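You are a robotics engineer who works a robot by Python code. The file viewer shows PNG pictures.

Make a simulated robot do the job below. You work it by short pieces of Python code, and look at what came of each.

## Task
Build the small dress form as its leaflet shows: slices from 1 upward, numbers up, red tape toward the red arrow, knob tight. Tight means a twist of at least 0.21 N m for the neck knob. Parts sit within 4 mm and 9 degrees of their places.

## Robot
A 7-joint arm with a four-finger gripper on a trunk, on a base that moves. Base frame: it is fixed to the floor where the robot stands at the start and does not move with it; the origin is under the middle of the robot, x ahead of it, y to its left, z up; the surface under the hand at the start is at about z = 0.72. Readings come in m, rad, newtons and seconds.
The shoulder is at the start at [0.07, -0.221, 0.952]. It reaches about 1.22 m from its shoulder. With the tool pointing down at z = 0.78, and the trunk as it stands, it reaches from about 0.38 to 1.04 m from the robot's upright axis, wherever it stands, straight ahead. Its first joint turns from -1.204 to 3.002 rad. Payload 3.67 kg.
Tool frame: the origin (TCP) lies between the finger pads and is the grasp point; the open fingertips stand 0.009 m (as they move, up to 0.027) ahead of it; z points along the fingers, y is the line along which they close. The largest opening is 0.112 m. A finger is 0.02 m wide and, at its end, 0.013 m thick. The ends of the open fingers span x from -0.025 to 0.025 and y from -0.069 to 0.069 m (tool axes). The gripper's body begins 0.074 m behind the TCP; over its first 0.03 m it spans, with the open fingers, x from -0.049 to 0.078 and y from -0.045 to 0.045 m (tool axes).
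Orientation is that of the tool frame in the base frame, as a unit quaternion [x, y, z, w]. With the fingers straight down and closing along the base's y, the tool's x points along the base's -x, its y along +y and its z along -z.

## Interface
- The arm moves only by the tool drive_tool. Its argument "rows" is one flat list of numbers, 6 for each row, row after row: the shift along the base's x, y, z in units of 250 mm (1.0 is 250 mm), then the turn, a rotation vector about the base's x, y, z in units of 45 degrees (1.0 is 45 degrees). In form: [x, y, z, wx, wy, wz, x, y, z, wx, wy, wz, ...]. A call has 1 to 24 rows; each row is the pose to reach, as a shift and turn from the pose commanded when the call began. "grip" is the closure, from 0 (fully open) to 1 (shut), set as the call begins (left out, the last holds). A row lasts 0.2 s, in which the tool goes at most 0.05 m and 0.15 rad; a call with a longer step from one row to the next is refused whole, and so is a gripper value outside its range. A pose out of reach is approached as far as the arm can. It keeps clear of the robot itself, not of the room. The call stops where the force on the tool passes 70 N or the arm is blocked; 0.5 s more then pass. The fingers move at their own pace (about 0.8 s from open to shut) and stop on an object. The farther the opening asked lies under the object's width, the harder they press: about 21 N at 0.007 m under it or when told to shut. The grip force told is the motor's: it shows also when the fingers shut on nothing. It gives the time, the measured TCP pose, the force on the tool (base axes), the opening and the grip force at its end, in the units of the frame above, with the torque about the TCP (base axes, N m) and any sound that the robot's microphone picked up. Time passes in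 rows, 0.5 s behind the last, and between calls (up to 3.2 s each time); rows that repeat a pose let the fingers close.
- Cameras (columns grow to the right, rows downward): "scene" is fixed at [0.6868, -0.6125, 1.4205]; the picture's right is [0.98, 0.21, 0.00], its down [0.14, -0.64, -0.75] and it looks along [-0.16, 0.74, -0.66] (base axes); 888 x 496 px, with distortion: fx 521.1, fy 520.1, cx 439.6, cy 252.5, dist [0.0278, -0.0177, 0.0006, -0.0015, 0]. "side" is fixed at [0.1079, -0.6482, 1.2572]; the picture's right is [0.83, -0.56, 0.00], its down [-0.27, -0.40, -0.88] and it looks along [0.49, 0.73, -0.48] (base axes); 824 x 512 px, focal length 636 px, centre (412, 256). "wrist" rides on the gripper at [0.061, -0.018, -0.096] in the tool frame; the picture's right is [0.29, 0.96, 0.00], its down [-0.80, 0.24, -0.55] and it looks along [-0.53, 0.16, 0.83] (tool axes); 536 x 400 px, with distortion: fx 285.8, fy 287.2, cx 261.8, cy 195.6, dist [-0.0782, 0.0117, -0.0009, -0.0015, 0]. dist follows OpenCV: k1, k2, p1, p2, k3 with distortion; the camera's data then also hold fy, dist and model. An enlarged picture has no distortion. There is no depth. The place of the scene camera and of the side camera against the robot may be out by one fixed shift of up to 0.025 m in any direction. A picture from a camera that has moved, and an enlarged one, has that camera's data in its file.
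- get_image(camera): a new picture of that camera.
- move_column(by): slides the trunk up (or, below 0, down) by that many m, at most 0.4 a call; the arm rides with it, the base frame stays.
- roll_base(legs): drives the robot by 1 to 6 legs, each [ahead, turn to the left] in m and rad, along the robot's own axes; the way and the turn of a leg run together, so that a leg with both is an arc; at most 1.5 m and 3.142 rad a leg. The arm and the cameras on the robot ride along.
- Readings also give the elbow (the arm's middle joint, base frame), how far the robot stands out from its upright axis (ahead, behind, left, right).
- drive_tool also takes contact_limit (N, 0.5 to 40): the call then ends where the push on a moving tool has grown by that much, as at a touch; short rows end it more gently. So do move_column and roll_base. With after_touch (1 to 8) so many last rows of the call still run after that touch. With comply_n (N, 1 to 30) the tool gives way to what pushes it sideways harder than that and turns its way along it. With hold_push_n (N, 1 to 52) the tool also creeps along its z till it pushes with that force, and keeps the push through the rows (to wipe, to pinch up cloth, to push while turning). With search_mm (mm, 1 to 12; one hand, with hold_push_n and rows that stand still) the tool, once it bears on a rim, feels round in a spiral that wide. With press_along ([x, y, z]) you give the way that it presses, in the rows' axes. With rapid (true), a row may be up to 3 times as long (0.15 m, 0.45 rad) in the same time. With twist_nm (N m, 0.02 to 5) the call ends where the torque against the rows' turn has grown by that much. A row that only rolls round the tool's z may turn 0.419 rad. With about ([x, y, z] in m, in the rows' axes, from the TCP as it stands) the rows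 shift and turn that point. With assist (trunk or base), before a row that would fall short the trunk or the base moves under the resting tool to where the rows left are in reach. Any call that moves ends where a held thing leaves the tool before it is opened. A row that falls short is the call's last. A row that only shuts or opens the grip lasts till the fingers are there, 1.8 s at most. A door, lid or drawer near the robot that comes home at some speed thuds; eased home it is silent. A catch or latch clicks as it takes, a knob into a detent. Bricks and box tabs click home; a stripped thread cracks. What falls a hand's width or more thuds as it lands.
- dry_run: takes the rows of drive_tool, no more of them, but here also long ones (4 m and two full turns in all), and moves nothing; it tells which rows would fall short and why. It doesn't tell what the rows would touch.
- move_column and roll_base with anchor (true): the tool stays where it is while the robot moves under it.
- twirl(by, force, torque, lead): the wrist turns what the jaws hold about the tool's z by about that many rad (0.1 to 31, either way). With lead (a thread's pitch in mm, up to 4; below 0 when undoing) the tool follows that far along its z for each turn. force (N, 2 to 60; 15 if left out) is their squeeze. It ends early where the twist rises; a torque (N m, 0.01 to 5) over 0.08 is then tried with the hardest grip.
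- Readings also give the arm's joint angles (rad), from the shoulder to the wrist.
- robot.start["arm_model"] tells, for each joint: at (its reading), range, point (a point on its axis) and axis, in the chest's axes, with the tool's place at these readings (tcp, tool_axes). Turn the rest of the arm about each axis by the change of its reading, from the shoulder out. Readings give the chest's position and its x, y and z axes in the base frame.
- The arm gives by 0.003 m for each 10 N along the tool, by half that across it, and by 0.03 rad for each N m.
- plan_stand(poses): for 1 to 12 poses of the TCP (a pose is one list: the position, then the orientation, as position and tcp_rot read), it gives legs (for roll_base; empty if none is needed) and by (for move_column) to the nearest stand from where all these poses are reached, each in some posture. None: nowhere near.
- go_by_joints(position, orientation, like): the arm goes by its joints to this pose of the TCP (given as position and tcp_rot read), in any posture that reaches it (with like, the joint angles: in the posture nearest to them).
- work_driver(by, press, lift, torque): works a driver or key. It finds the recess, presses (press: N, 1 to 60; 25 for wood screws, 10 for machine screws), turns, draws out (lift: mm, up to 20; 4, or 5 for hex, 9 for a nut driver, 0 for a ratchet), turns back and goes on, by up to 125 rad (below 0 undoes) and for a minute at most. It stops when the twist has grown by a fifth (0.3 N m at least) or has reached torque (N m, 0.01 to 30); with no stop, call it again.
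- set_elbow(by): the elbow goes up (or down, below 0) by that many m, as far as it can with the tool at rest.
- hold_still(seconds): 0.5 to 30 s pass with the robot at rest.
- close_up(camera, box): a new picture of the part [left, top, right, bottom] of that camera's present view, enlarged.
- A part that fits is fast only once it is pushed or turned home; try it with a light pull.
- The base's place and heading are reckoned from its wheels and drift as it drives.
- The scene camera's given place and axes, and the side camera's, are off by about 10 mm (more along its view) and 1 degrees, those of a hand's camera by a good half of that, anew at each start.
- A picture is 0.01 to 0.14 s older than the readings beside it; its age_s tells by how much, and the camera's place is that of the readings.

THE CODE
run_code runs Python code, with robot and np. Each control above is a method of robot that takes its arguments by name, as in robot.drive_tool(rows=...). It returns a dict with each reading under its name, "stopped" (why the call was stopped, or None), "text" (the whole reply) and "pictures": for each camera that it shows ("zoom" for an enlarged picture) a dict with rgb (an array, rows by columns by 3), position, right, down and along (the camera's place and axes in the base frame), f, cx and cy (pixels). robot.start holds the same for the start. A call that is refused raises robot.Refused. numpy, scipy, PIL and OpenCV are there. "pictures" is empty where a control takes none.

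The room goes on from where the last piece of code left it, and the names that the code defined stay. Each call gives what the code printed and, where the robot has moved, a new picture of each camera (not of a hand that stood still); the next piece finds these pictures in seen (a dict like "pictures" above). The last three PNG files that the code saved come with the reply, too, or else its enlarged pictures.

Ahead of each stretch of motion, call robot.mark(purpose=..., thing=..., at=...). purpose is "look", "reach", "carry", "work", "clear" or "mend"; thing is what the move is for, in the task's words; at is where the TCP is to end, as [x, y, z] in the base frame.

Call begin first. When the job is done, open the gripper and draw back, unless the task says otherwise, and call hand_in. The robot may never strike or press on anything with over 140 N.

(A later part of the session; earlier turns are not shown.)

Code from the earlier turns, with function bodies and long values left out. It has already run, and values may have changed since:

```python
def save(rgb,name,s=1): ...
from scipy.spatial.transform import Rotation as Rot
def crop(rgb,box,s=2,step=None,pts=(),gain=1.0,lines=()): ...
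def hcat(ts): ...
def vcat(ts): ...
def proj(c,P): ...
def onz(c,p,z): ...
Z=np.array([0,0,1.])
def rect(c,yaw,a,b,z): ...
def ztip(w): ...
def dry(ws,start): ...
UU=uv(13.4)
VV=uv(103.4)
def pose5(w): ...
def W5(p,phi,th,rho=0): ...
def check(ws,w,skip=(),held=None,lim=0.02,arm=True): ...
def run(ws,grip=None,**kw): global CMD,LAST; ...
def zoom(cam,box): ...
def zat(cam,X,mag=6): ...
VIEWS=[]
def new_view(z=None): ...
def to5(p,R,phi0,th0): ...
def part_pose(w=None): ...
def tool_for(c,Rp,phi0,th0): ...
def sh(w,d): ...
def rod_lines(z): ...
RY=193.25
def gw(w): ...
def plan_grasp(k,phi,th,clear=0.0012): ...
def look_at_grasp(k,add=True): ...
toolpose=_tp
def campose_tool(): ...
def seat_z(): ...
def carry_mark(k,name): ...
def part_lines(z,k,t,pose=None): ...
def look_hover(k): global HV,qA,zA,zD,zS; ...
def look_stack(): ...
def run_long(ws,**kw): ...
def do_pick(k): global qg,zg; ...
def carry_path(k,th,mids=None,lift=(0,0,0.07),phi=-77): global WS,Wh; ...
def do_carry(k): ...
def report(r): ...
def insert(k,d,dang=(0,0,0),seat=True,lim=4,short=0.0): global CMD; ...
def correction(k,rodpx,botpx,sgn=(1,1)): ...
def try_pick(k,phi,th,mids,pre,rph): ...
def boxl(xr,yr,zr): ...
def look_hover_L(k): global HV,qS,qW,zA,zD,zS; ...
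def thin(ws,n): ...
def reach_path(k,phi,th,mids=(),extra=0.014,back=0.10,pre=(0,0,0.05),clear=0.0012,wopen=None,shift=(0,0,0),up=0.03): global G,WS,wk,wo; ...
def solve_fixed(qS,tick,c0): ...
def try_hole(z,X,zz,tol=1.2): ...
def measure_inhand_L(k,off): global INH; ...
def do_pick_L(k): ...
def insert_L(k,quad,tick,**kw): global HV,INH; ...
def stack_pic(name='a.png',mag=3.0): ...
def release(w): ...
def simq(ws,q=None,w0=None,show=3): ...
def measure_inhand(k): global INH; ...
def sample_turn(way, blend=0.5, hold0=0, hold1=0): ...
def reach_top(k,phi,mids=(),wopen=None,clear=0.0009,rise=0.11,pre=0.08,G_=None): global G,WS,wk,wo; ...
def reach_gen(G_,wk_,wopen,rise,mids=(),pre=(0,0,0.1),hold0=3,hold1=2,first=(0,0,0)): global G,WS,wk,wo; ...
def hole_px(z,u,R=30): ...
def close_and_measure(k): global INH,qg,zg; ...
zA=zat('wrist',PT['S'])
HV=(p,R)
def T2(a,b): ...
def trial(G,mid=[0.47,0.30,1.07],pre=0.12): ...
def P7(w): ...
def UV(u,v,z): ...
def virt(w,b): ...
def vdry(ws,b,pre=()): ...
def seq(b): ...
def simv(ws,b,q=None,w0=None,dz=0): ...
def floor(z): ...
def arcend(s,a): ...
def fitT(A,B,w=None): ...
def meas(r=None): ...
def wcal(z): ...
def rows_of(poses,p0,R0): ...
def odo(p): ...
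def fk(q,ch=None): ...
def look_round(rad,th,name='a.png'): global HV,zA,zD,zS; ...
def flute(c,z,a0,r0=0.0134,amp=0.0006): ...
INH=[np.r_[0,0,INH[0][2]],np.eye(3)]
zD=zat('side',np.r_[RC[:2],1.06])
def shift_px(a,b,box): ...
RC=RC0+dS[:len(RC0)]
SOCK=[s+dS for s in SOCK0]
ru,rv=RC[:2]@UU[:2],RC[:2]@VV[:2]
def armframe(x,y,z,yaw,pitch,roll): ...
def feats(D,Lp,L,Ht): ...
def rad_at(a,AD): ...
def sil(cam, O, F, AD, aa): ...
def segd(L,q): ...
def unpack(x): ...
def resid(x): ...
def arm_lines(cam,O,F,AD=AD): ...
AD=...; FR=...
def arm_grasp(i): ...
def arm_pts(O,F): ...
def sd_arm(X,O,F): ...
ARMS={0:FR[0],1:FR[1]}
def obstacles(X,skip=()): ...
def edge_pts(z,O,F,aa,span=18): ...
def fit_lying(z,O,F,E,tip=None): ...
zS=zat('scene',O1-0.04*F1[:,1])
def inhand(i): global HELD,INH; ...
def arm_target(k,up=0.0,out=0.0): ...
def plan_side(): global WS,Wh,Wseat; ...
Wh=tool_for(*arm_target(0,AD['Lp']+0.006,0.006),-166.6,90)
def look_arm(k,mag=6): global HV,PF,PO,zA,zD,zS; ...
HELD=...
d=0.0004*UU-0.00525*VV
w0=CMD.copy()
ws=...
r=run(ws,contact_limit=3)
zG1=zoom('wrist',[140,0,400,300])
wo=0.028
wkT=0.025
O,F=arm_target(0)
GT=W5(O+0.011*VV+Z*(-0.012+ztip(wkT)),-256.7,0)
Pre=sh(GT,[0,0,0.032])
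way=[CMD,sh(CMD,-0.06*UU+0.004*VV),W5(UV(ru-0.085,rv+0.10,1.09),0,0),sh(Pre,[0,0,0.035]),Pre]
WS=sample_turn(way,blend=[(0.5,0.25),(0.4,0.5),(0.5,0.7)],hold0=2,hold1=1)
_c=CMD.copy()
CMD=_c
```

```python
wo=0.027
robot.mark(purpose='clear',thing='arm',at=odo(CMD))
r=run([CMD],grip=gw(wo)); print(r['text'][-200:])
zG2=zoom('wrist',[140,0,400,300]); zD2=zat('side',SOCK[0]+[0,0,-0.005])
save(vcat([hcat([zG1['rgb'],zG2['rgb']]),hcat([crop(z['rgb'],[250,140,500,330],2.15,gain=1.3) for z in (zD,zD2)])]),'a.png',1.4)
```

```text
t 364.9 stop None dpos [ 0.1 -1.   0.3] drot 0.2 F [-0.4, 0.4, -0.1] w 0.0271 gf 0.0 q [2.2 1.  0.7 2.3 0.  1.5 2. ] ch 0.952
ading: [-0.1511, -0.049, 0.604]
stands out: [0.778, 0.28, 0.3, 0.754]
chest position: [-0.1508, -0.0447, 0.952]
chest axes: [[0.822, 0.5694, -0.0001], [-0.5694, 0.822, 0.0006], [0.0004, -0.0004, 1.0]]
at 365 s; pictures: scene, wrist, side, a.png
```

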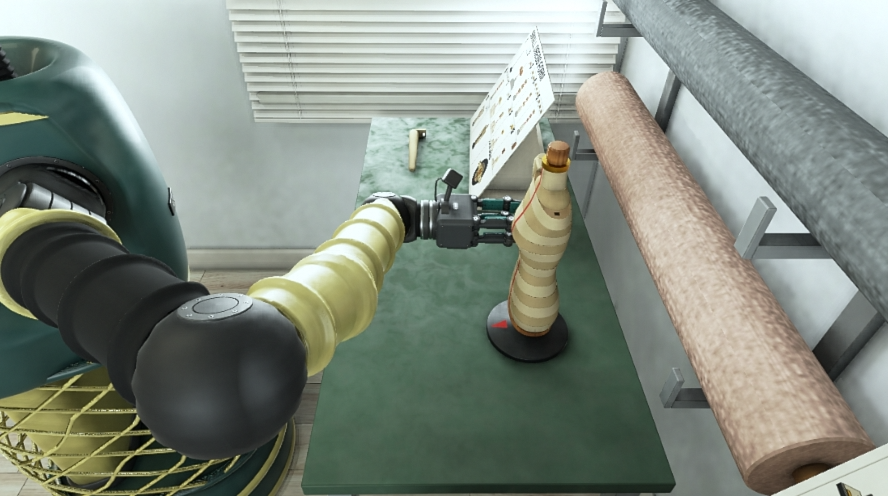

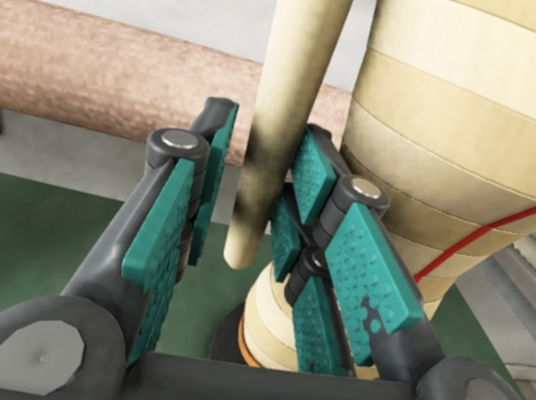

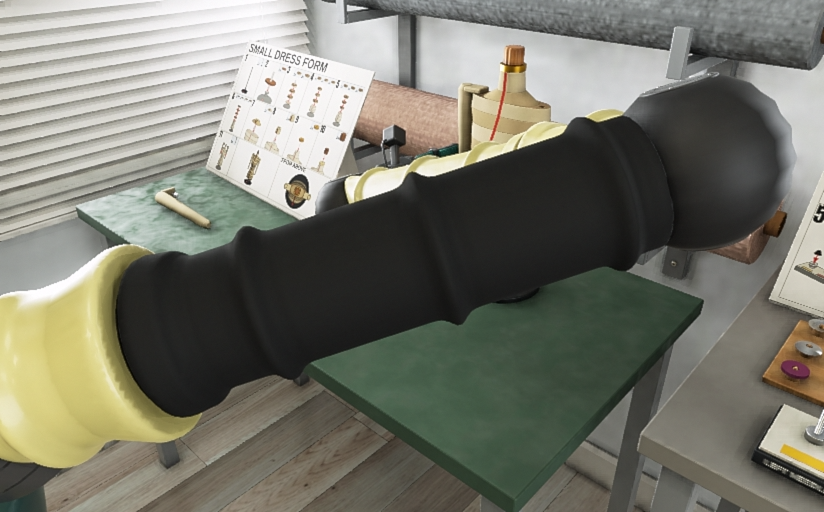

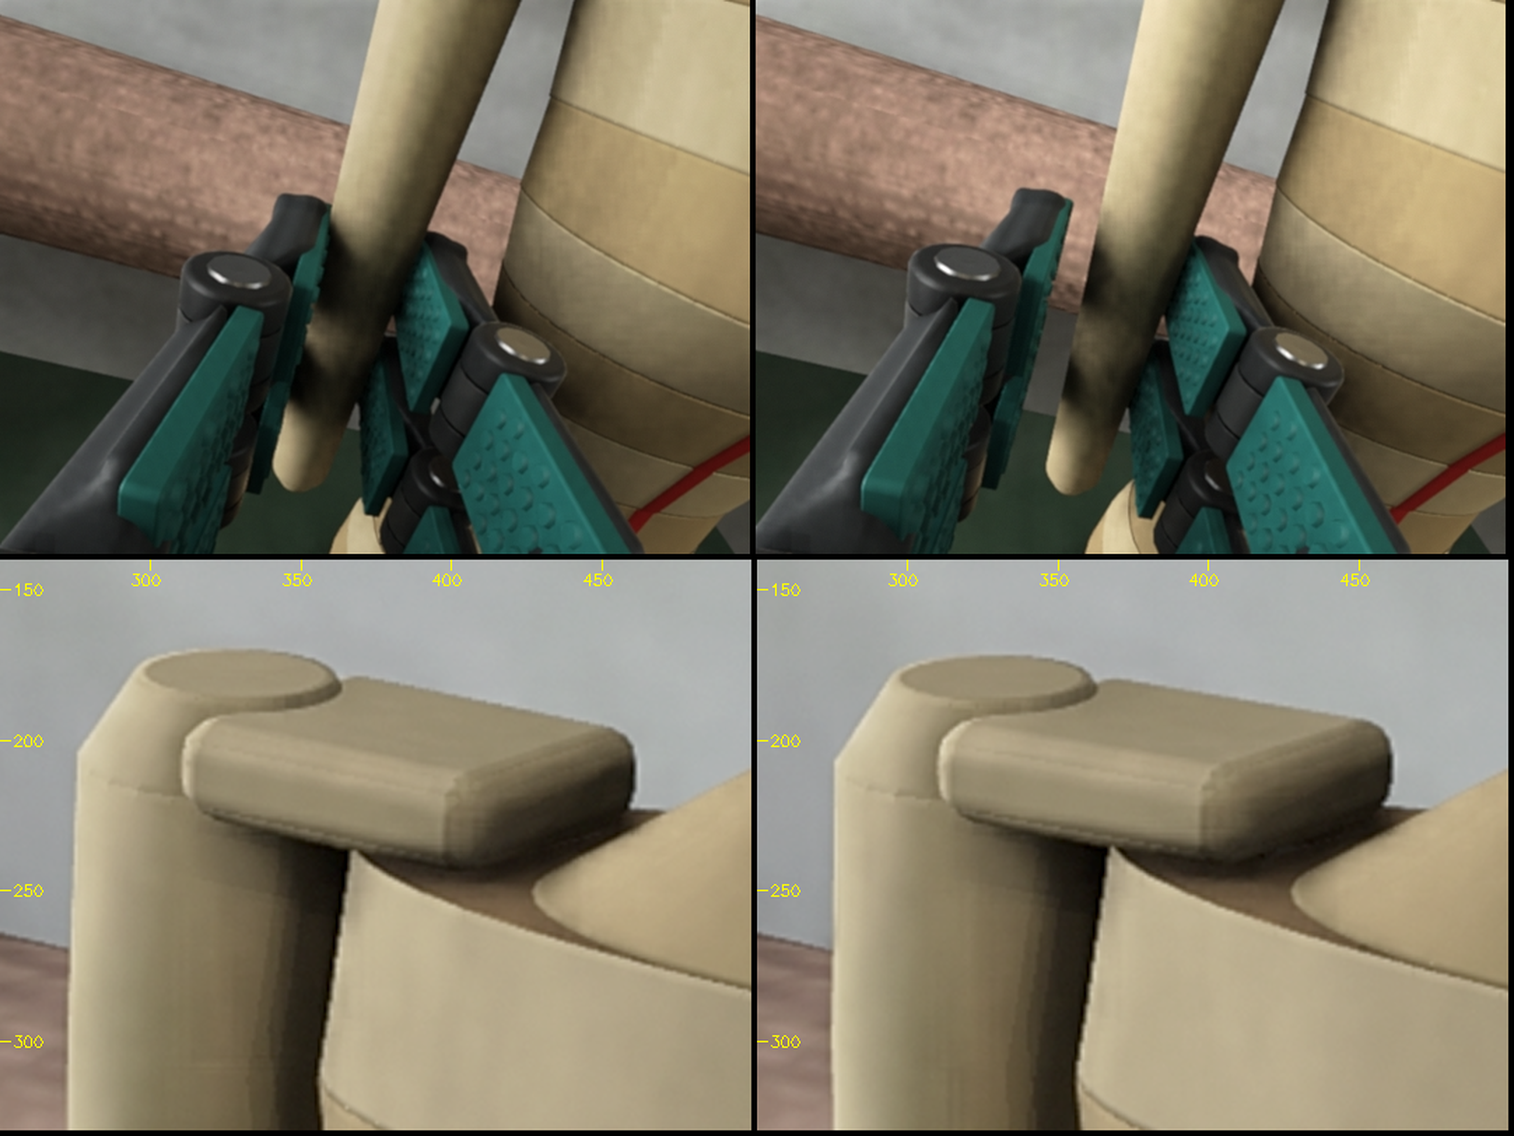

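```python
way=[CMD,sh(CMD,-0.065*UU),W5(UV(ru-0.09,rv+0.10,1.09),0,0),sh(Pre,[0,0,0.035]),Pre]
WS=sample_turn(way,blend=[(0.45,0.25),(0.4,0.5),(0.5,0.7)],hold0=3,hold1=1)
check(WS,wo,lim=0.03); print(np.round(WS[:4],3))
robot.mark(purpose='reach',thing='arm',at=odo(GT))
r=run_long(WS)
vT=new_view(); p,R=toolpose(VIEWS[vT]); print(np.round((p-CMD[:3])*1000,1),np.round(to5(p,R,CMD[3],0)[3:]-CMD[3:],2))
O,F=arm_target(0)
zT=zat('wrist',O-0.012*VV+0.005*Z,3); zD=zat('side',O-0.06*Z,3); zS=zat('scene',O+0.01*Z,5)
save(crop(zT['rgb'],[0,0,536,400],2.2,lines=arm_lines(zT,O,F),gain=1.3),'a.png')
save(hcat([crop(zD['rgb'],[250,0,560,512],2,lines=arm_lines(zD,O,F),gain=1.3),crop(zS['rgb'],[280,0,620,400],2.5,lines=arm_lines(zS,O,F),gain=1.3)]),'b.png')
```

```text
rows 21 | stack 9 2mm(finger@0.2), arm1 3mm(finger@1.2), stack 8 6mm(finger@0.2), stack 5 7mm(finger@1.2), stack 7 10mm(finger@0.2), stack 6 11mm(finger@1.2), stack 10 15mm(knuckle@0.2), stack 13 20mm(finger@21.0), stack 4 21mm(finger@1.0), stack S 24mm(finger@21.0), stack 11 27mm(finger@5.8) | q [2.41 0.81 0.95 1.51 2.11 1.65 2.48]
[[   0.658    0.071    0.897 -166.573   88.626   -0.179]
 [   0.645    0.068    0.897 -166.573   88.626   -0.179]
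 [   0.628    0.064    0.897 -166.573   88.626   -0.179]
 [   0.611    0.06     0.904 -169.452   85.795   -0.173]]
t 370.3 stop None dpos [-1.1 -0.6  1. ] drot 0.2 F [-0.8, -0.1, -0.1] w 0.0271 gf 0.1 q [2.5 0.8 0.9 1.5 2.2 1.6 2.5] ch 0.952
[ 0.7 -1.5  0.9] [-0.34  0.01 -0.21]
at 370 s; pictures: scene, wrist, side, a.png, b.png
```

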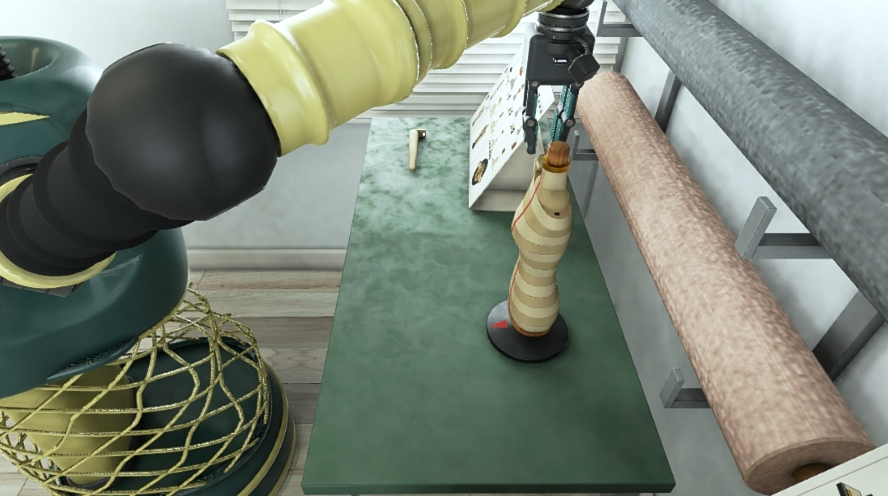

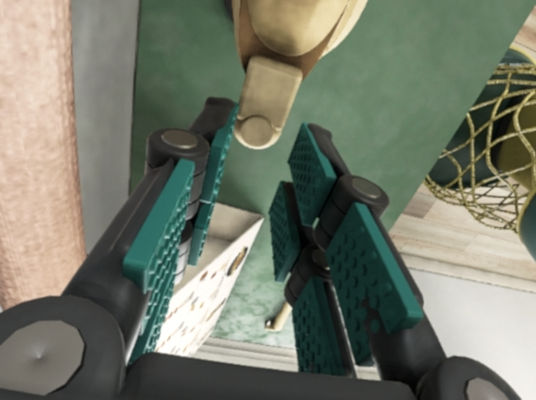

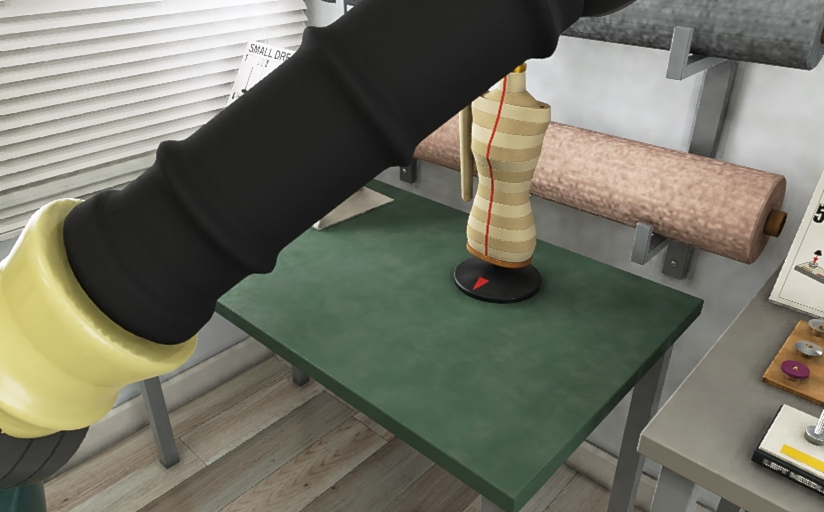

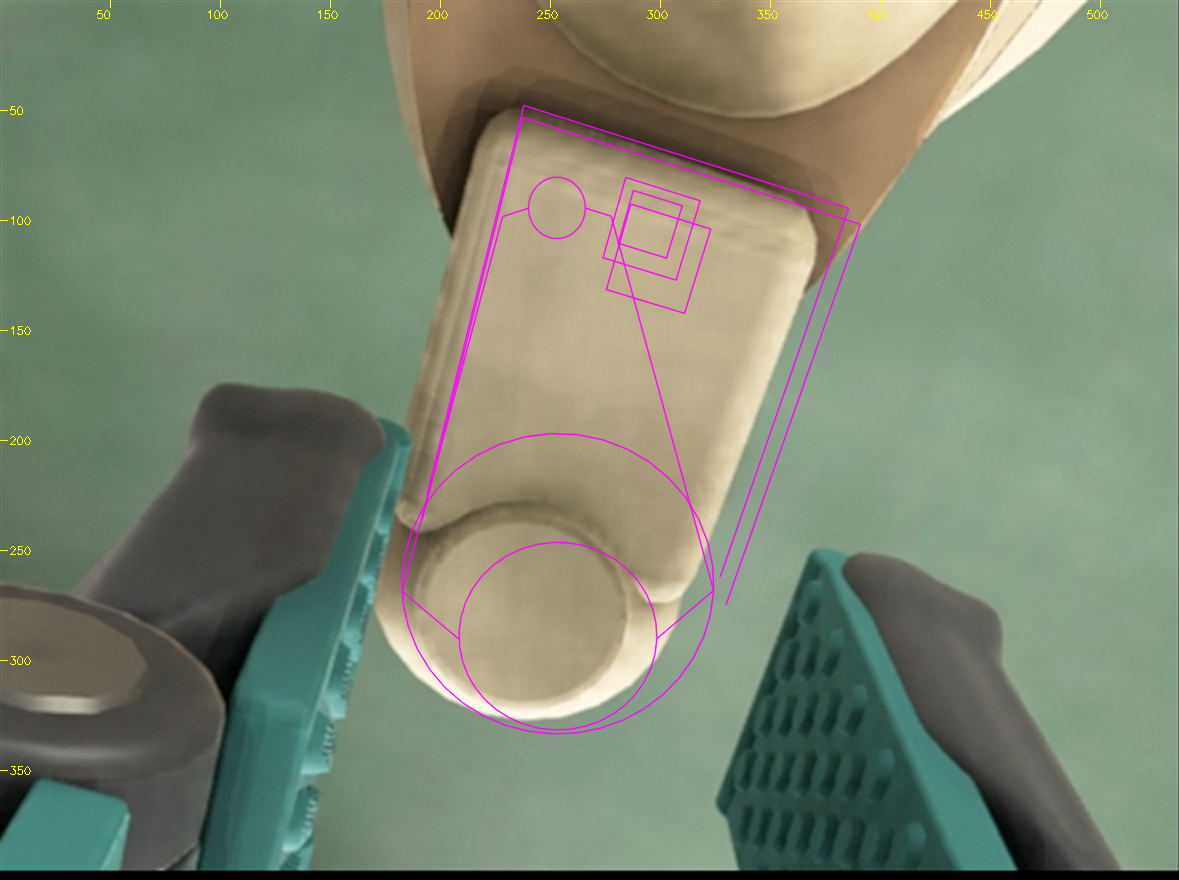

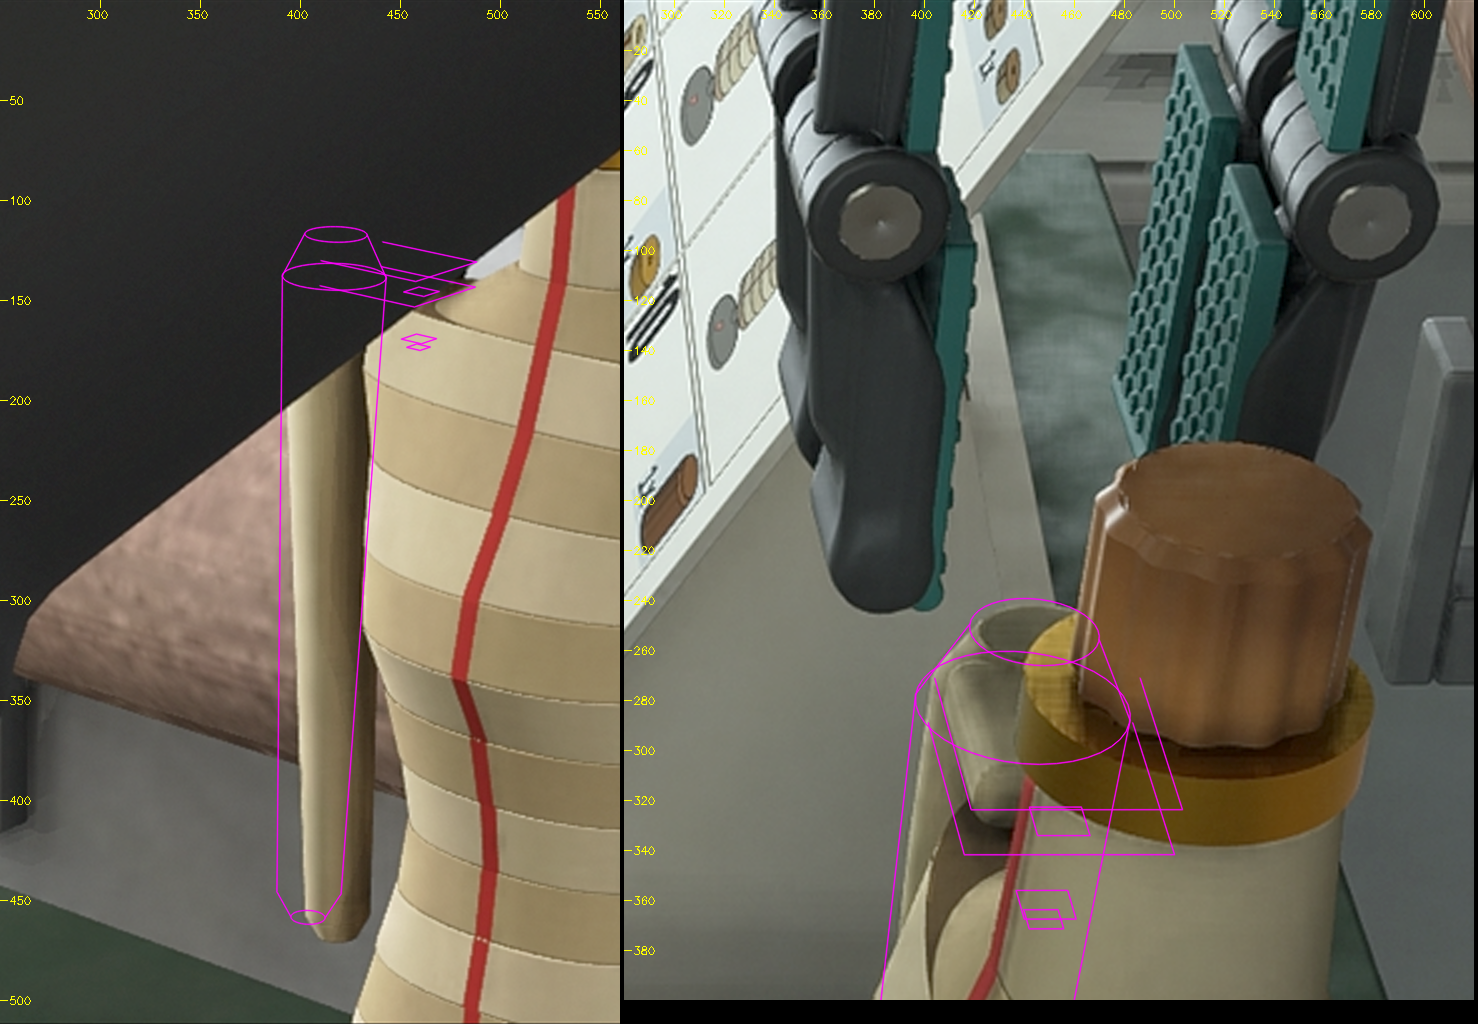

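```python
top=onz(zT,(238,276),1.0108+0.0058); e=top-(O+Z*0.0058); print('top uv',np.round([e@UU*1000,e@VV*1000],2))
# plate edges
a1,a2=onz(zT,(216,75),1.0108+0.003),onz(zT,(184,222),1.0108+0.003); b1,b2=onz(zT,(370.5,122),1.0108+0.0045),onz(zT,(316,260),1.0108+0.0045)
for x in (a1,a2,b1,b2): e=x-O; print(np.round([e@UU*1000,e@VV*1000],2))
print('tcp rel arm',np.round([(p-top)@UU*1000,(p-top)@VV*1000,(p-top)[2]*1000],1))
```

```text
top uv [ 2.83 -0.45]
[ 14.18 -29.18]
[13.72 -6.02]
[-10.41 -29.49]
[-9.23 -6.29]
tcp rel arm [-2.5  9.8 41.7]
at 370 s; pictures: none, as the robot has not moved
```

```python
d=0.0022*UU+0.001*VV; w0=CMD.copy(); GT=sh(w0,d-0.0325*Z)
ws=[sh(w0,0.6*d-0.003*Z)]+[sh(w0,d-s*Z) for s in (0.008,0.015,0.023,0.029,0.0318,0.0325)]
r=run(ws,grip=gw(0.038))
vT2=new_view(); p,R=toolpose(VIEWS[vT2]); zT2=zat('wrist',O-0.012*VV+0.005*Z,2.5)
save(crop(zT2['rgb'],[0,0,536,400],2,lines=arm_lines(zT2,O+0.0005*UU,F),gain=1.3),'a.png'); print(np.round((p-CMD[:3])*1000,1))
```

```text
t 371.9 stop None dpos [-1.4  0.1 -0.1] drot 0.2 F [0.3, 0.2, -0.4] w 0.038 gf 0.1 q [2.4 0.8 0.8 1.6 2.1 1.6 2.5] ch 0.952
[ 0.  -0.4  1.2]
at 372 s; pictures: scene, wrist, side, a.png
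```

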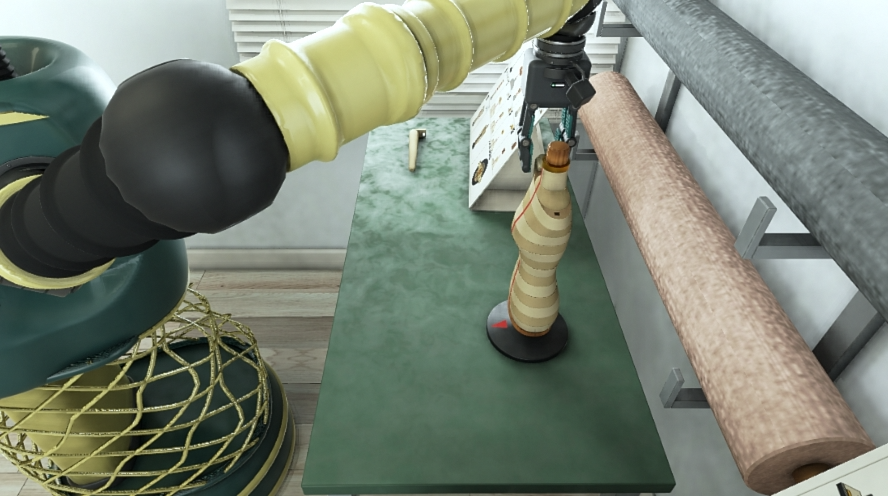

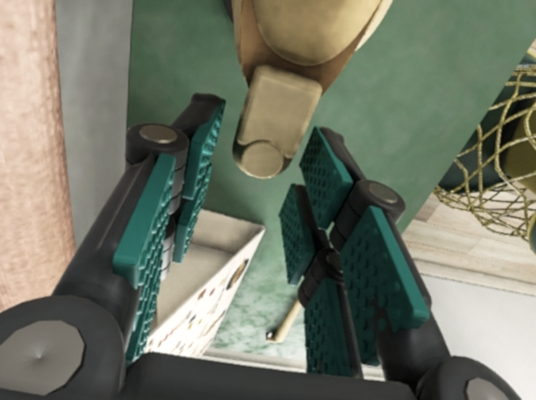

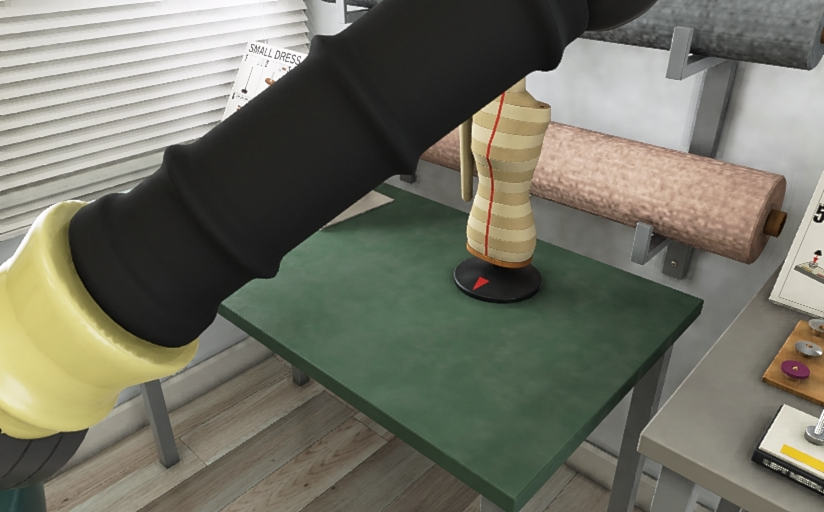

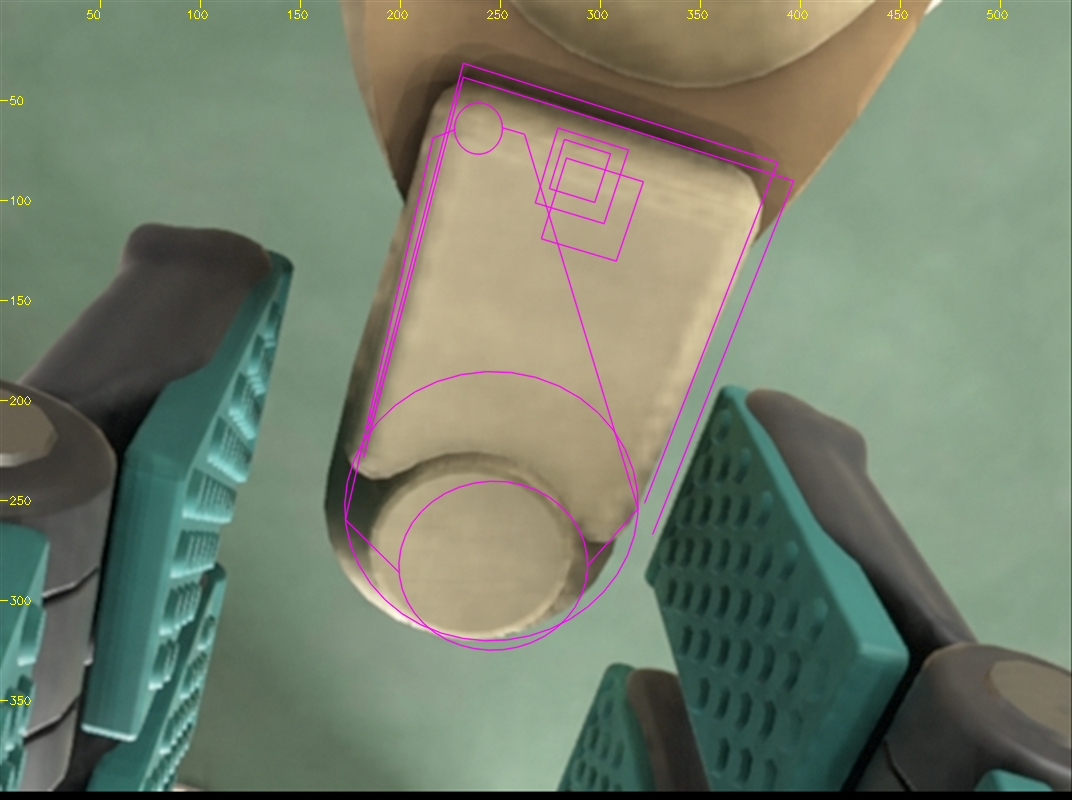

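```python
top=onz(zT2,(236.5,276),1.0108+0.0058); print('tcp rel arm',np.round([(p-top)@UU*1000,(p-top)@VV*1000,(p-top)[2]*1000],2))
e=(top-p)@UU; assert abs(e)<0.0015
r=run([sh(CMD,e*UU*0.7)],grip=gw(0.012)); print(r['torque'])
vT3=new_view(); p,R=toolpose(VIEWS[vT3]); zT3=zat('wrist',O-0.012*VV+0.005*Z,2.5)
zD=zat('side',O-0.1*Z,4)
Ft=Rot.from_rotvec(-UU*np.radians(2.8)).as_matrix()@F; Ot=SOCK[0]+Ft@[-AD['D'],0,0]+0.0005*Z; print(Ft[:,1]@VV)
save(hcat([crop(zT3['rgb'],[100,0,450,400],2.4,gain=1.3),crop(zD['rgb'],[300,0,560,512],1.9,lines=arm_lines(zD,Ot,Ft),gain=1.3)]),'a.png'); print(np.round((p-CMD[:3])*1000,1))
```

```text
tcp rel arm [ 0.21 11.    9.51]
t 372.7 stop None dpos [-0.9  0.6 -0.4] drot 0.3 F [-1.4, 0.6, -0.2] w 0.0244 gf 20.9 q [2.4 0.8 0.8 1.6 2.1 1.6 2.5] ch 0.952
[0.02, 0.02, -0.01]
0.04884976979561326
[0.5 0.3 1. ]
at 373 s; pictures: scene, wrist, side, a.png
```

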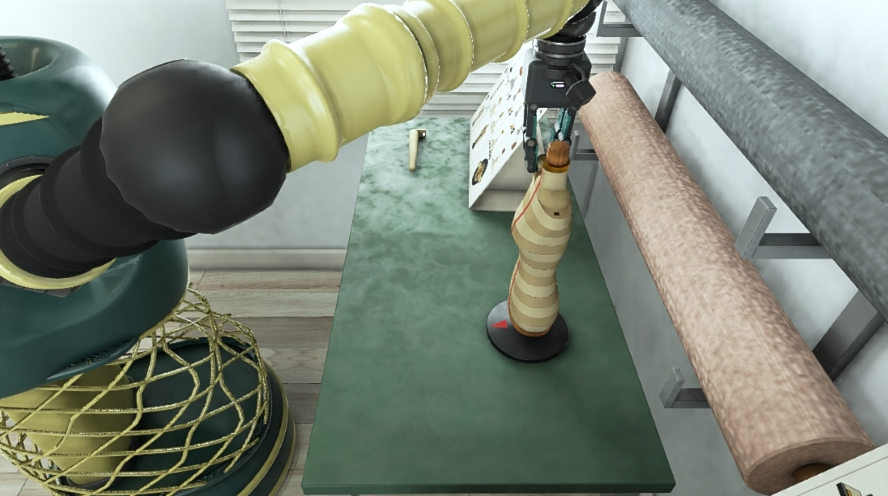

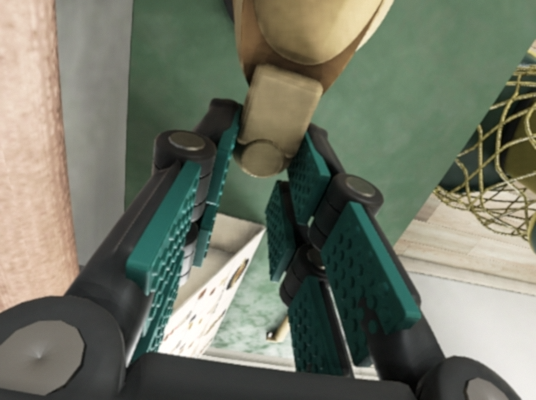

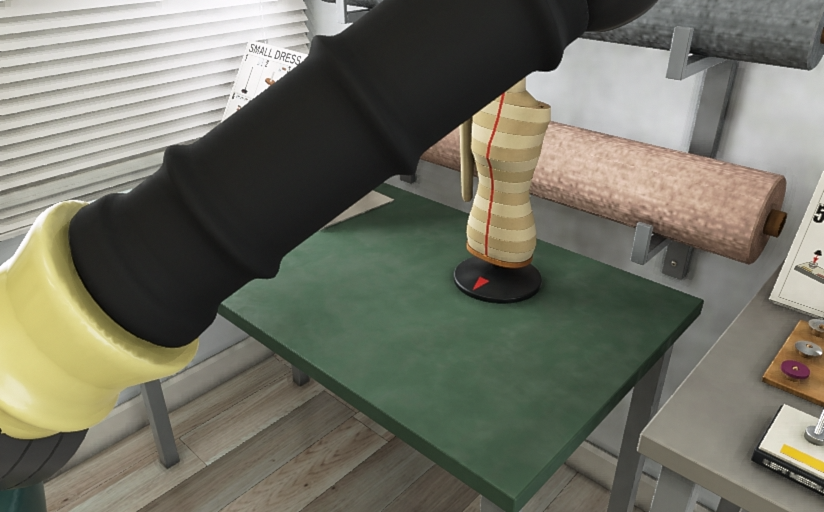

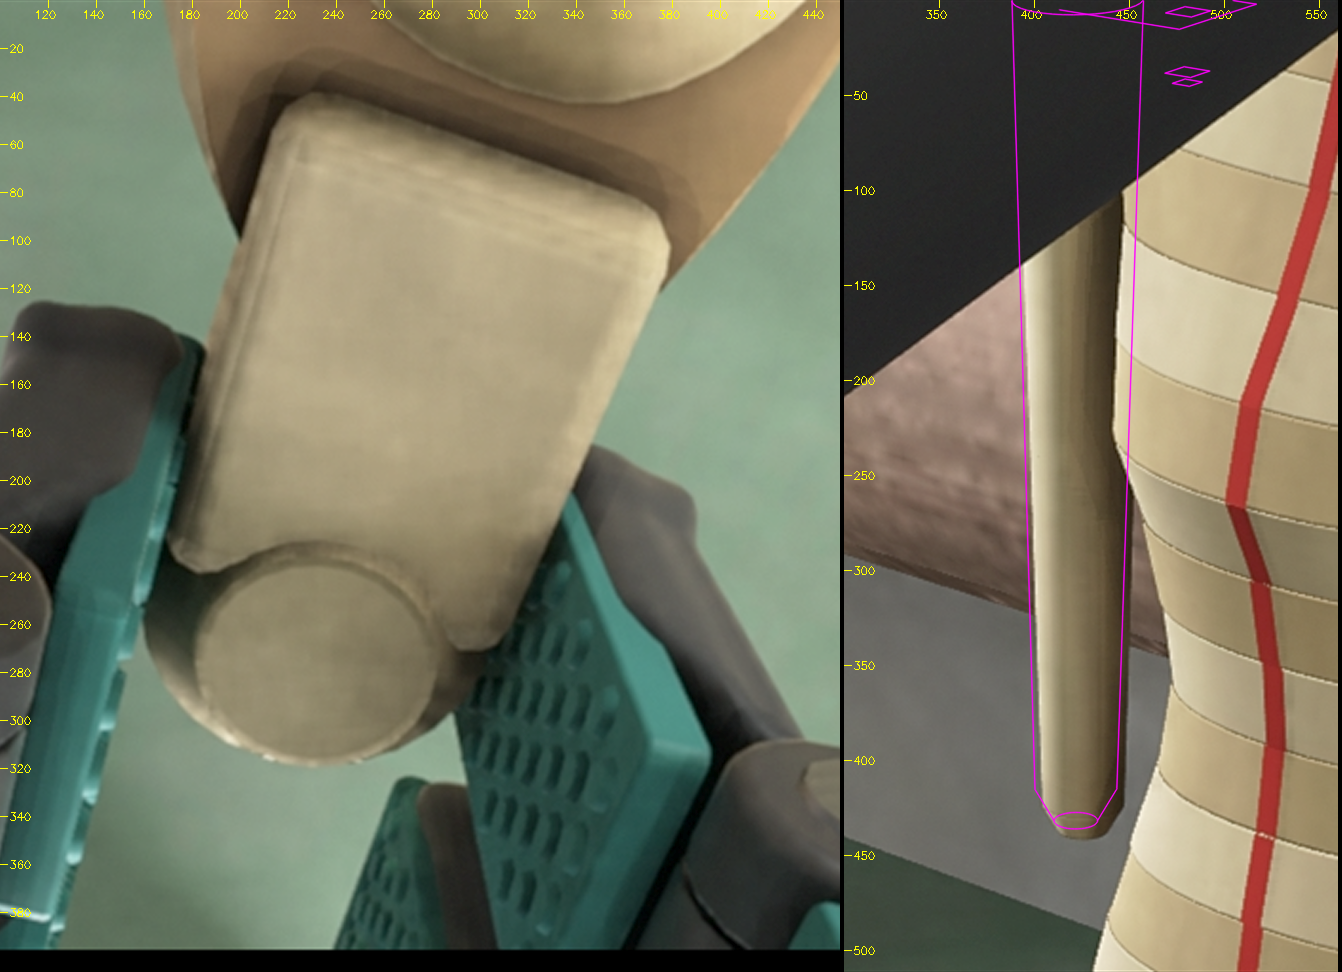

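```python
top=onz(zT3,(233,275.5),1.0108+0.0058)
Ft=Rot.from_rotvec(-UU*np.radians(3.0)).as_matrix()@F; Rc=pose5(CMD)[1]
f=Rc.T@Ft; o=R.T@(top-p)-f[:,1]*0.0066; o[1]=0; INH=[o,f]; HELD=arm_pts(o,f); print(np.round(o*1000,2)); ARMS.pop(1,None)
WTOP=CMD.copy(); print('peg base by cmd - socket',np.round(((part_pose()[0]+part_pose()[1]@[AD['D'],0,0]-SOCK[0])@np.array([UU,VV,Z]).T)*1000,2))
O1,F1=arm_target(1,AD['Lp']+0.005,0.0); F1t=Rot.from_rotvec(UU*np.radians(1.2)).as_matrix()@F1
O1=O1+F1@[AD['D'],-AD['Lp'],0]-F1t@[AD['D'],-AD['Lp'],0]
Wh=tool_for(O1,F1t,-76.7,0); print(Wh)
robot.mark(purpose='carry',thing='arm',at=odo(sh(Wh,-0.022*Z)))
w0=CMD.copy()
r=run([sh(w0,s*Z-0.0002*UU) for s in (0.0015,0.005,0.010,0.015,0.020,0.0245)],contact_limit=5); print(r['text'][-150:])
zT4=zat('wrist',O-0.012*VV+0.0295*Z,2.5); zD=zat('side',O-0.08*Z,4)
save(hcat([crop(zT4['rgb'],[100,0,450,400],2.4,gain=1.3),crop(zD['rgb'],[300,0,560,512],1.9,lines=arm_lines(zD,Ot+0.0245*Z,Ft),gain=1.3)]),'a.png')
```

```text
[11.72  0.   15.84]
peg base by cmd - socket [ 2.03  0.31 -0.35]
[  0.7204  -0.0858   1.0486 -76.7     -1.8      0.0031]
t 373.9 stop stopped in row 4: the force on the tool changed by as much as was asked; the commanded pose now lies on the row's line, as far along as the tool got dpos [ -1.1   0.1 -22.1] drot 0.2 F [0.3, -0.8, 0.5] w 0.0244 gf 21.1 q [2.4 0.8 0.8 1.5 2.1 1.6 2.5] ch 0.952
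]
stopped in row 4: the force on the tool changed by as much as was asked; the commanded pose now lies on the row's line, as far along as the tool got
at 374 s; pictures: scene, wrist, side, a.png
```

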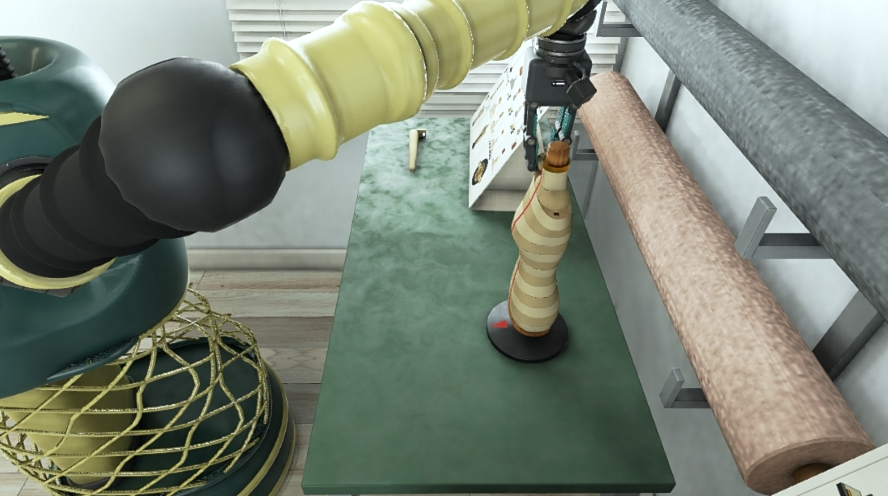

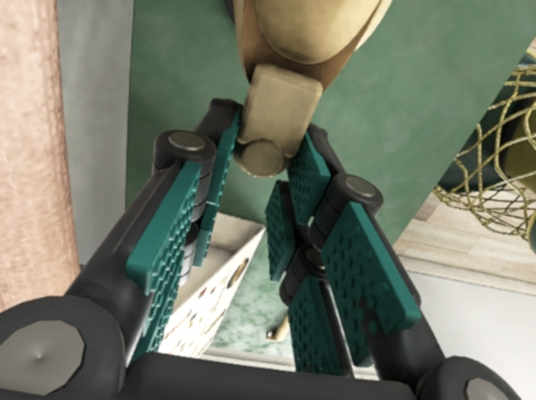

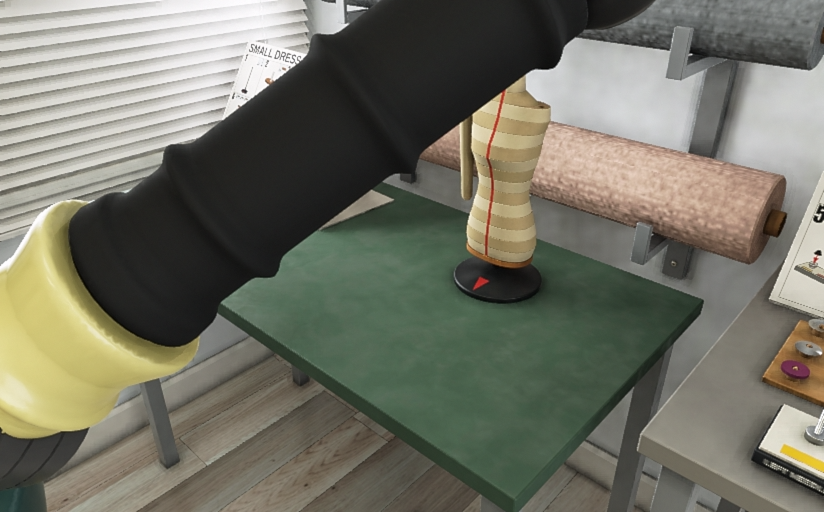

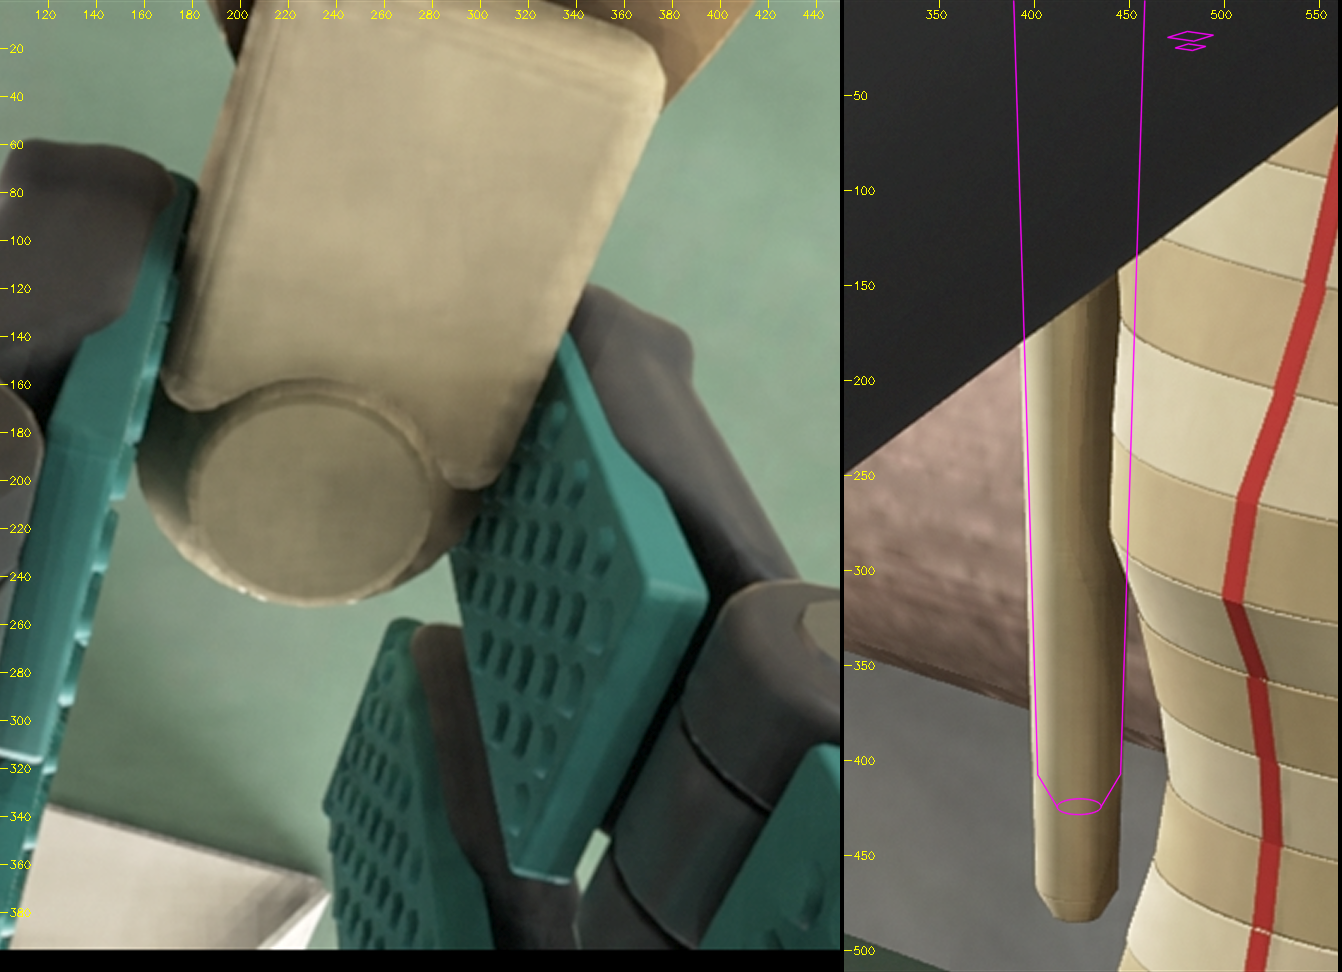

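```python
print(r['text'])
CMD=sh(w0,0.0026*Z-0.0002*UU)
zS2=zat('scene',O+0.01*Z,5); zD2=zat('side',np.r_[RC[:2],1.0],6)
save(hcat([crop(z['rgb'],[360,200,640,490],2.8,gain=1.3) for z in (zS,zS2)]),'a.png')
save(zD2['rgb'],'b.png',1.8)
zT4=zoom('wrist',[170,0,384,160]); save(zT4['rgb'],'c.png',2)
```

```text
time_s: 373.9
position: [0.6794, 0.1009, 1.0273]
tcp_rot: [0.786, -0.618, 0.001, 0.0]
force: [0.3, -0.8, 0.5]
torque: [0.04, -0.01, 0.0]
width: 0.0244
gripper_force: 21.1
joint angles: [2.445, 0.787, 0.846, 1.546, 2.142, 1.564, 2.475]
elbow: [0.4496, -0.324, 1.2328]
joints allow a turn about the tool's z of: [1.047, -5.585]
trunk travel left (down, up): [-0.4, 0.44]
robot x, y, heading: [-0.1511, -0.049, 0.604]
stands out: [0.819, 0.28, 0.3, 0.669]
chest position: [-0.1506, -0.0447, 0.9523]
chest axes: [[0.822, 0.5695, -0.0002], [-0.5695, 0.822, 0.0008], [0.0006, -0.0005, 1.0]]
stopped in row 4: the force on the tool changed by as much as was asked; the commanded pose now lies on the row's line, as far along as the tool got
at 374 s; pictures: a.png, b.png, c.png
```

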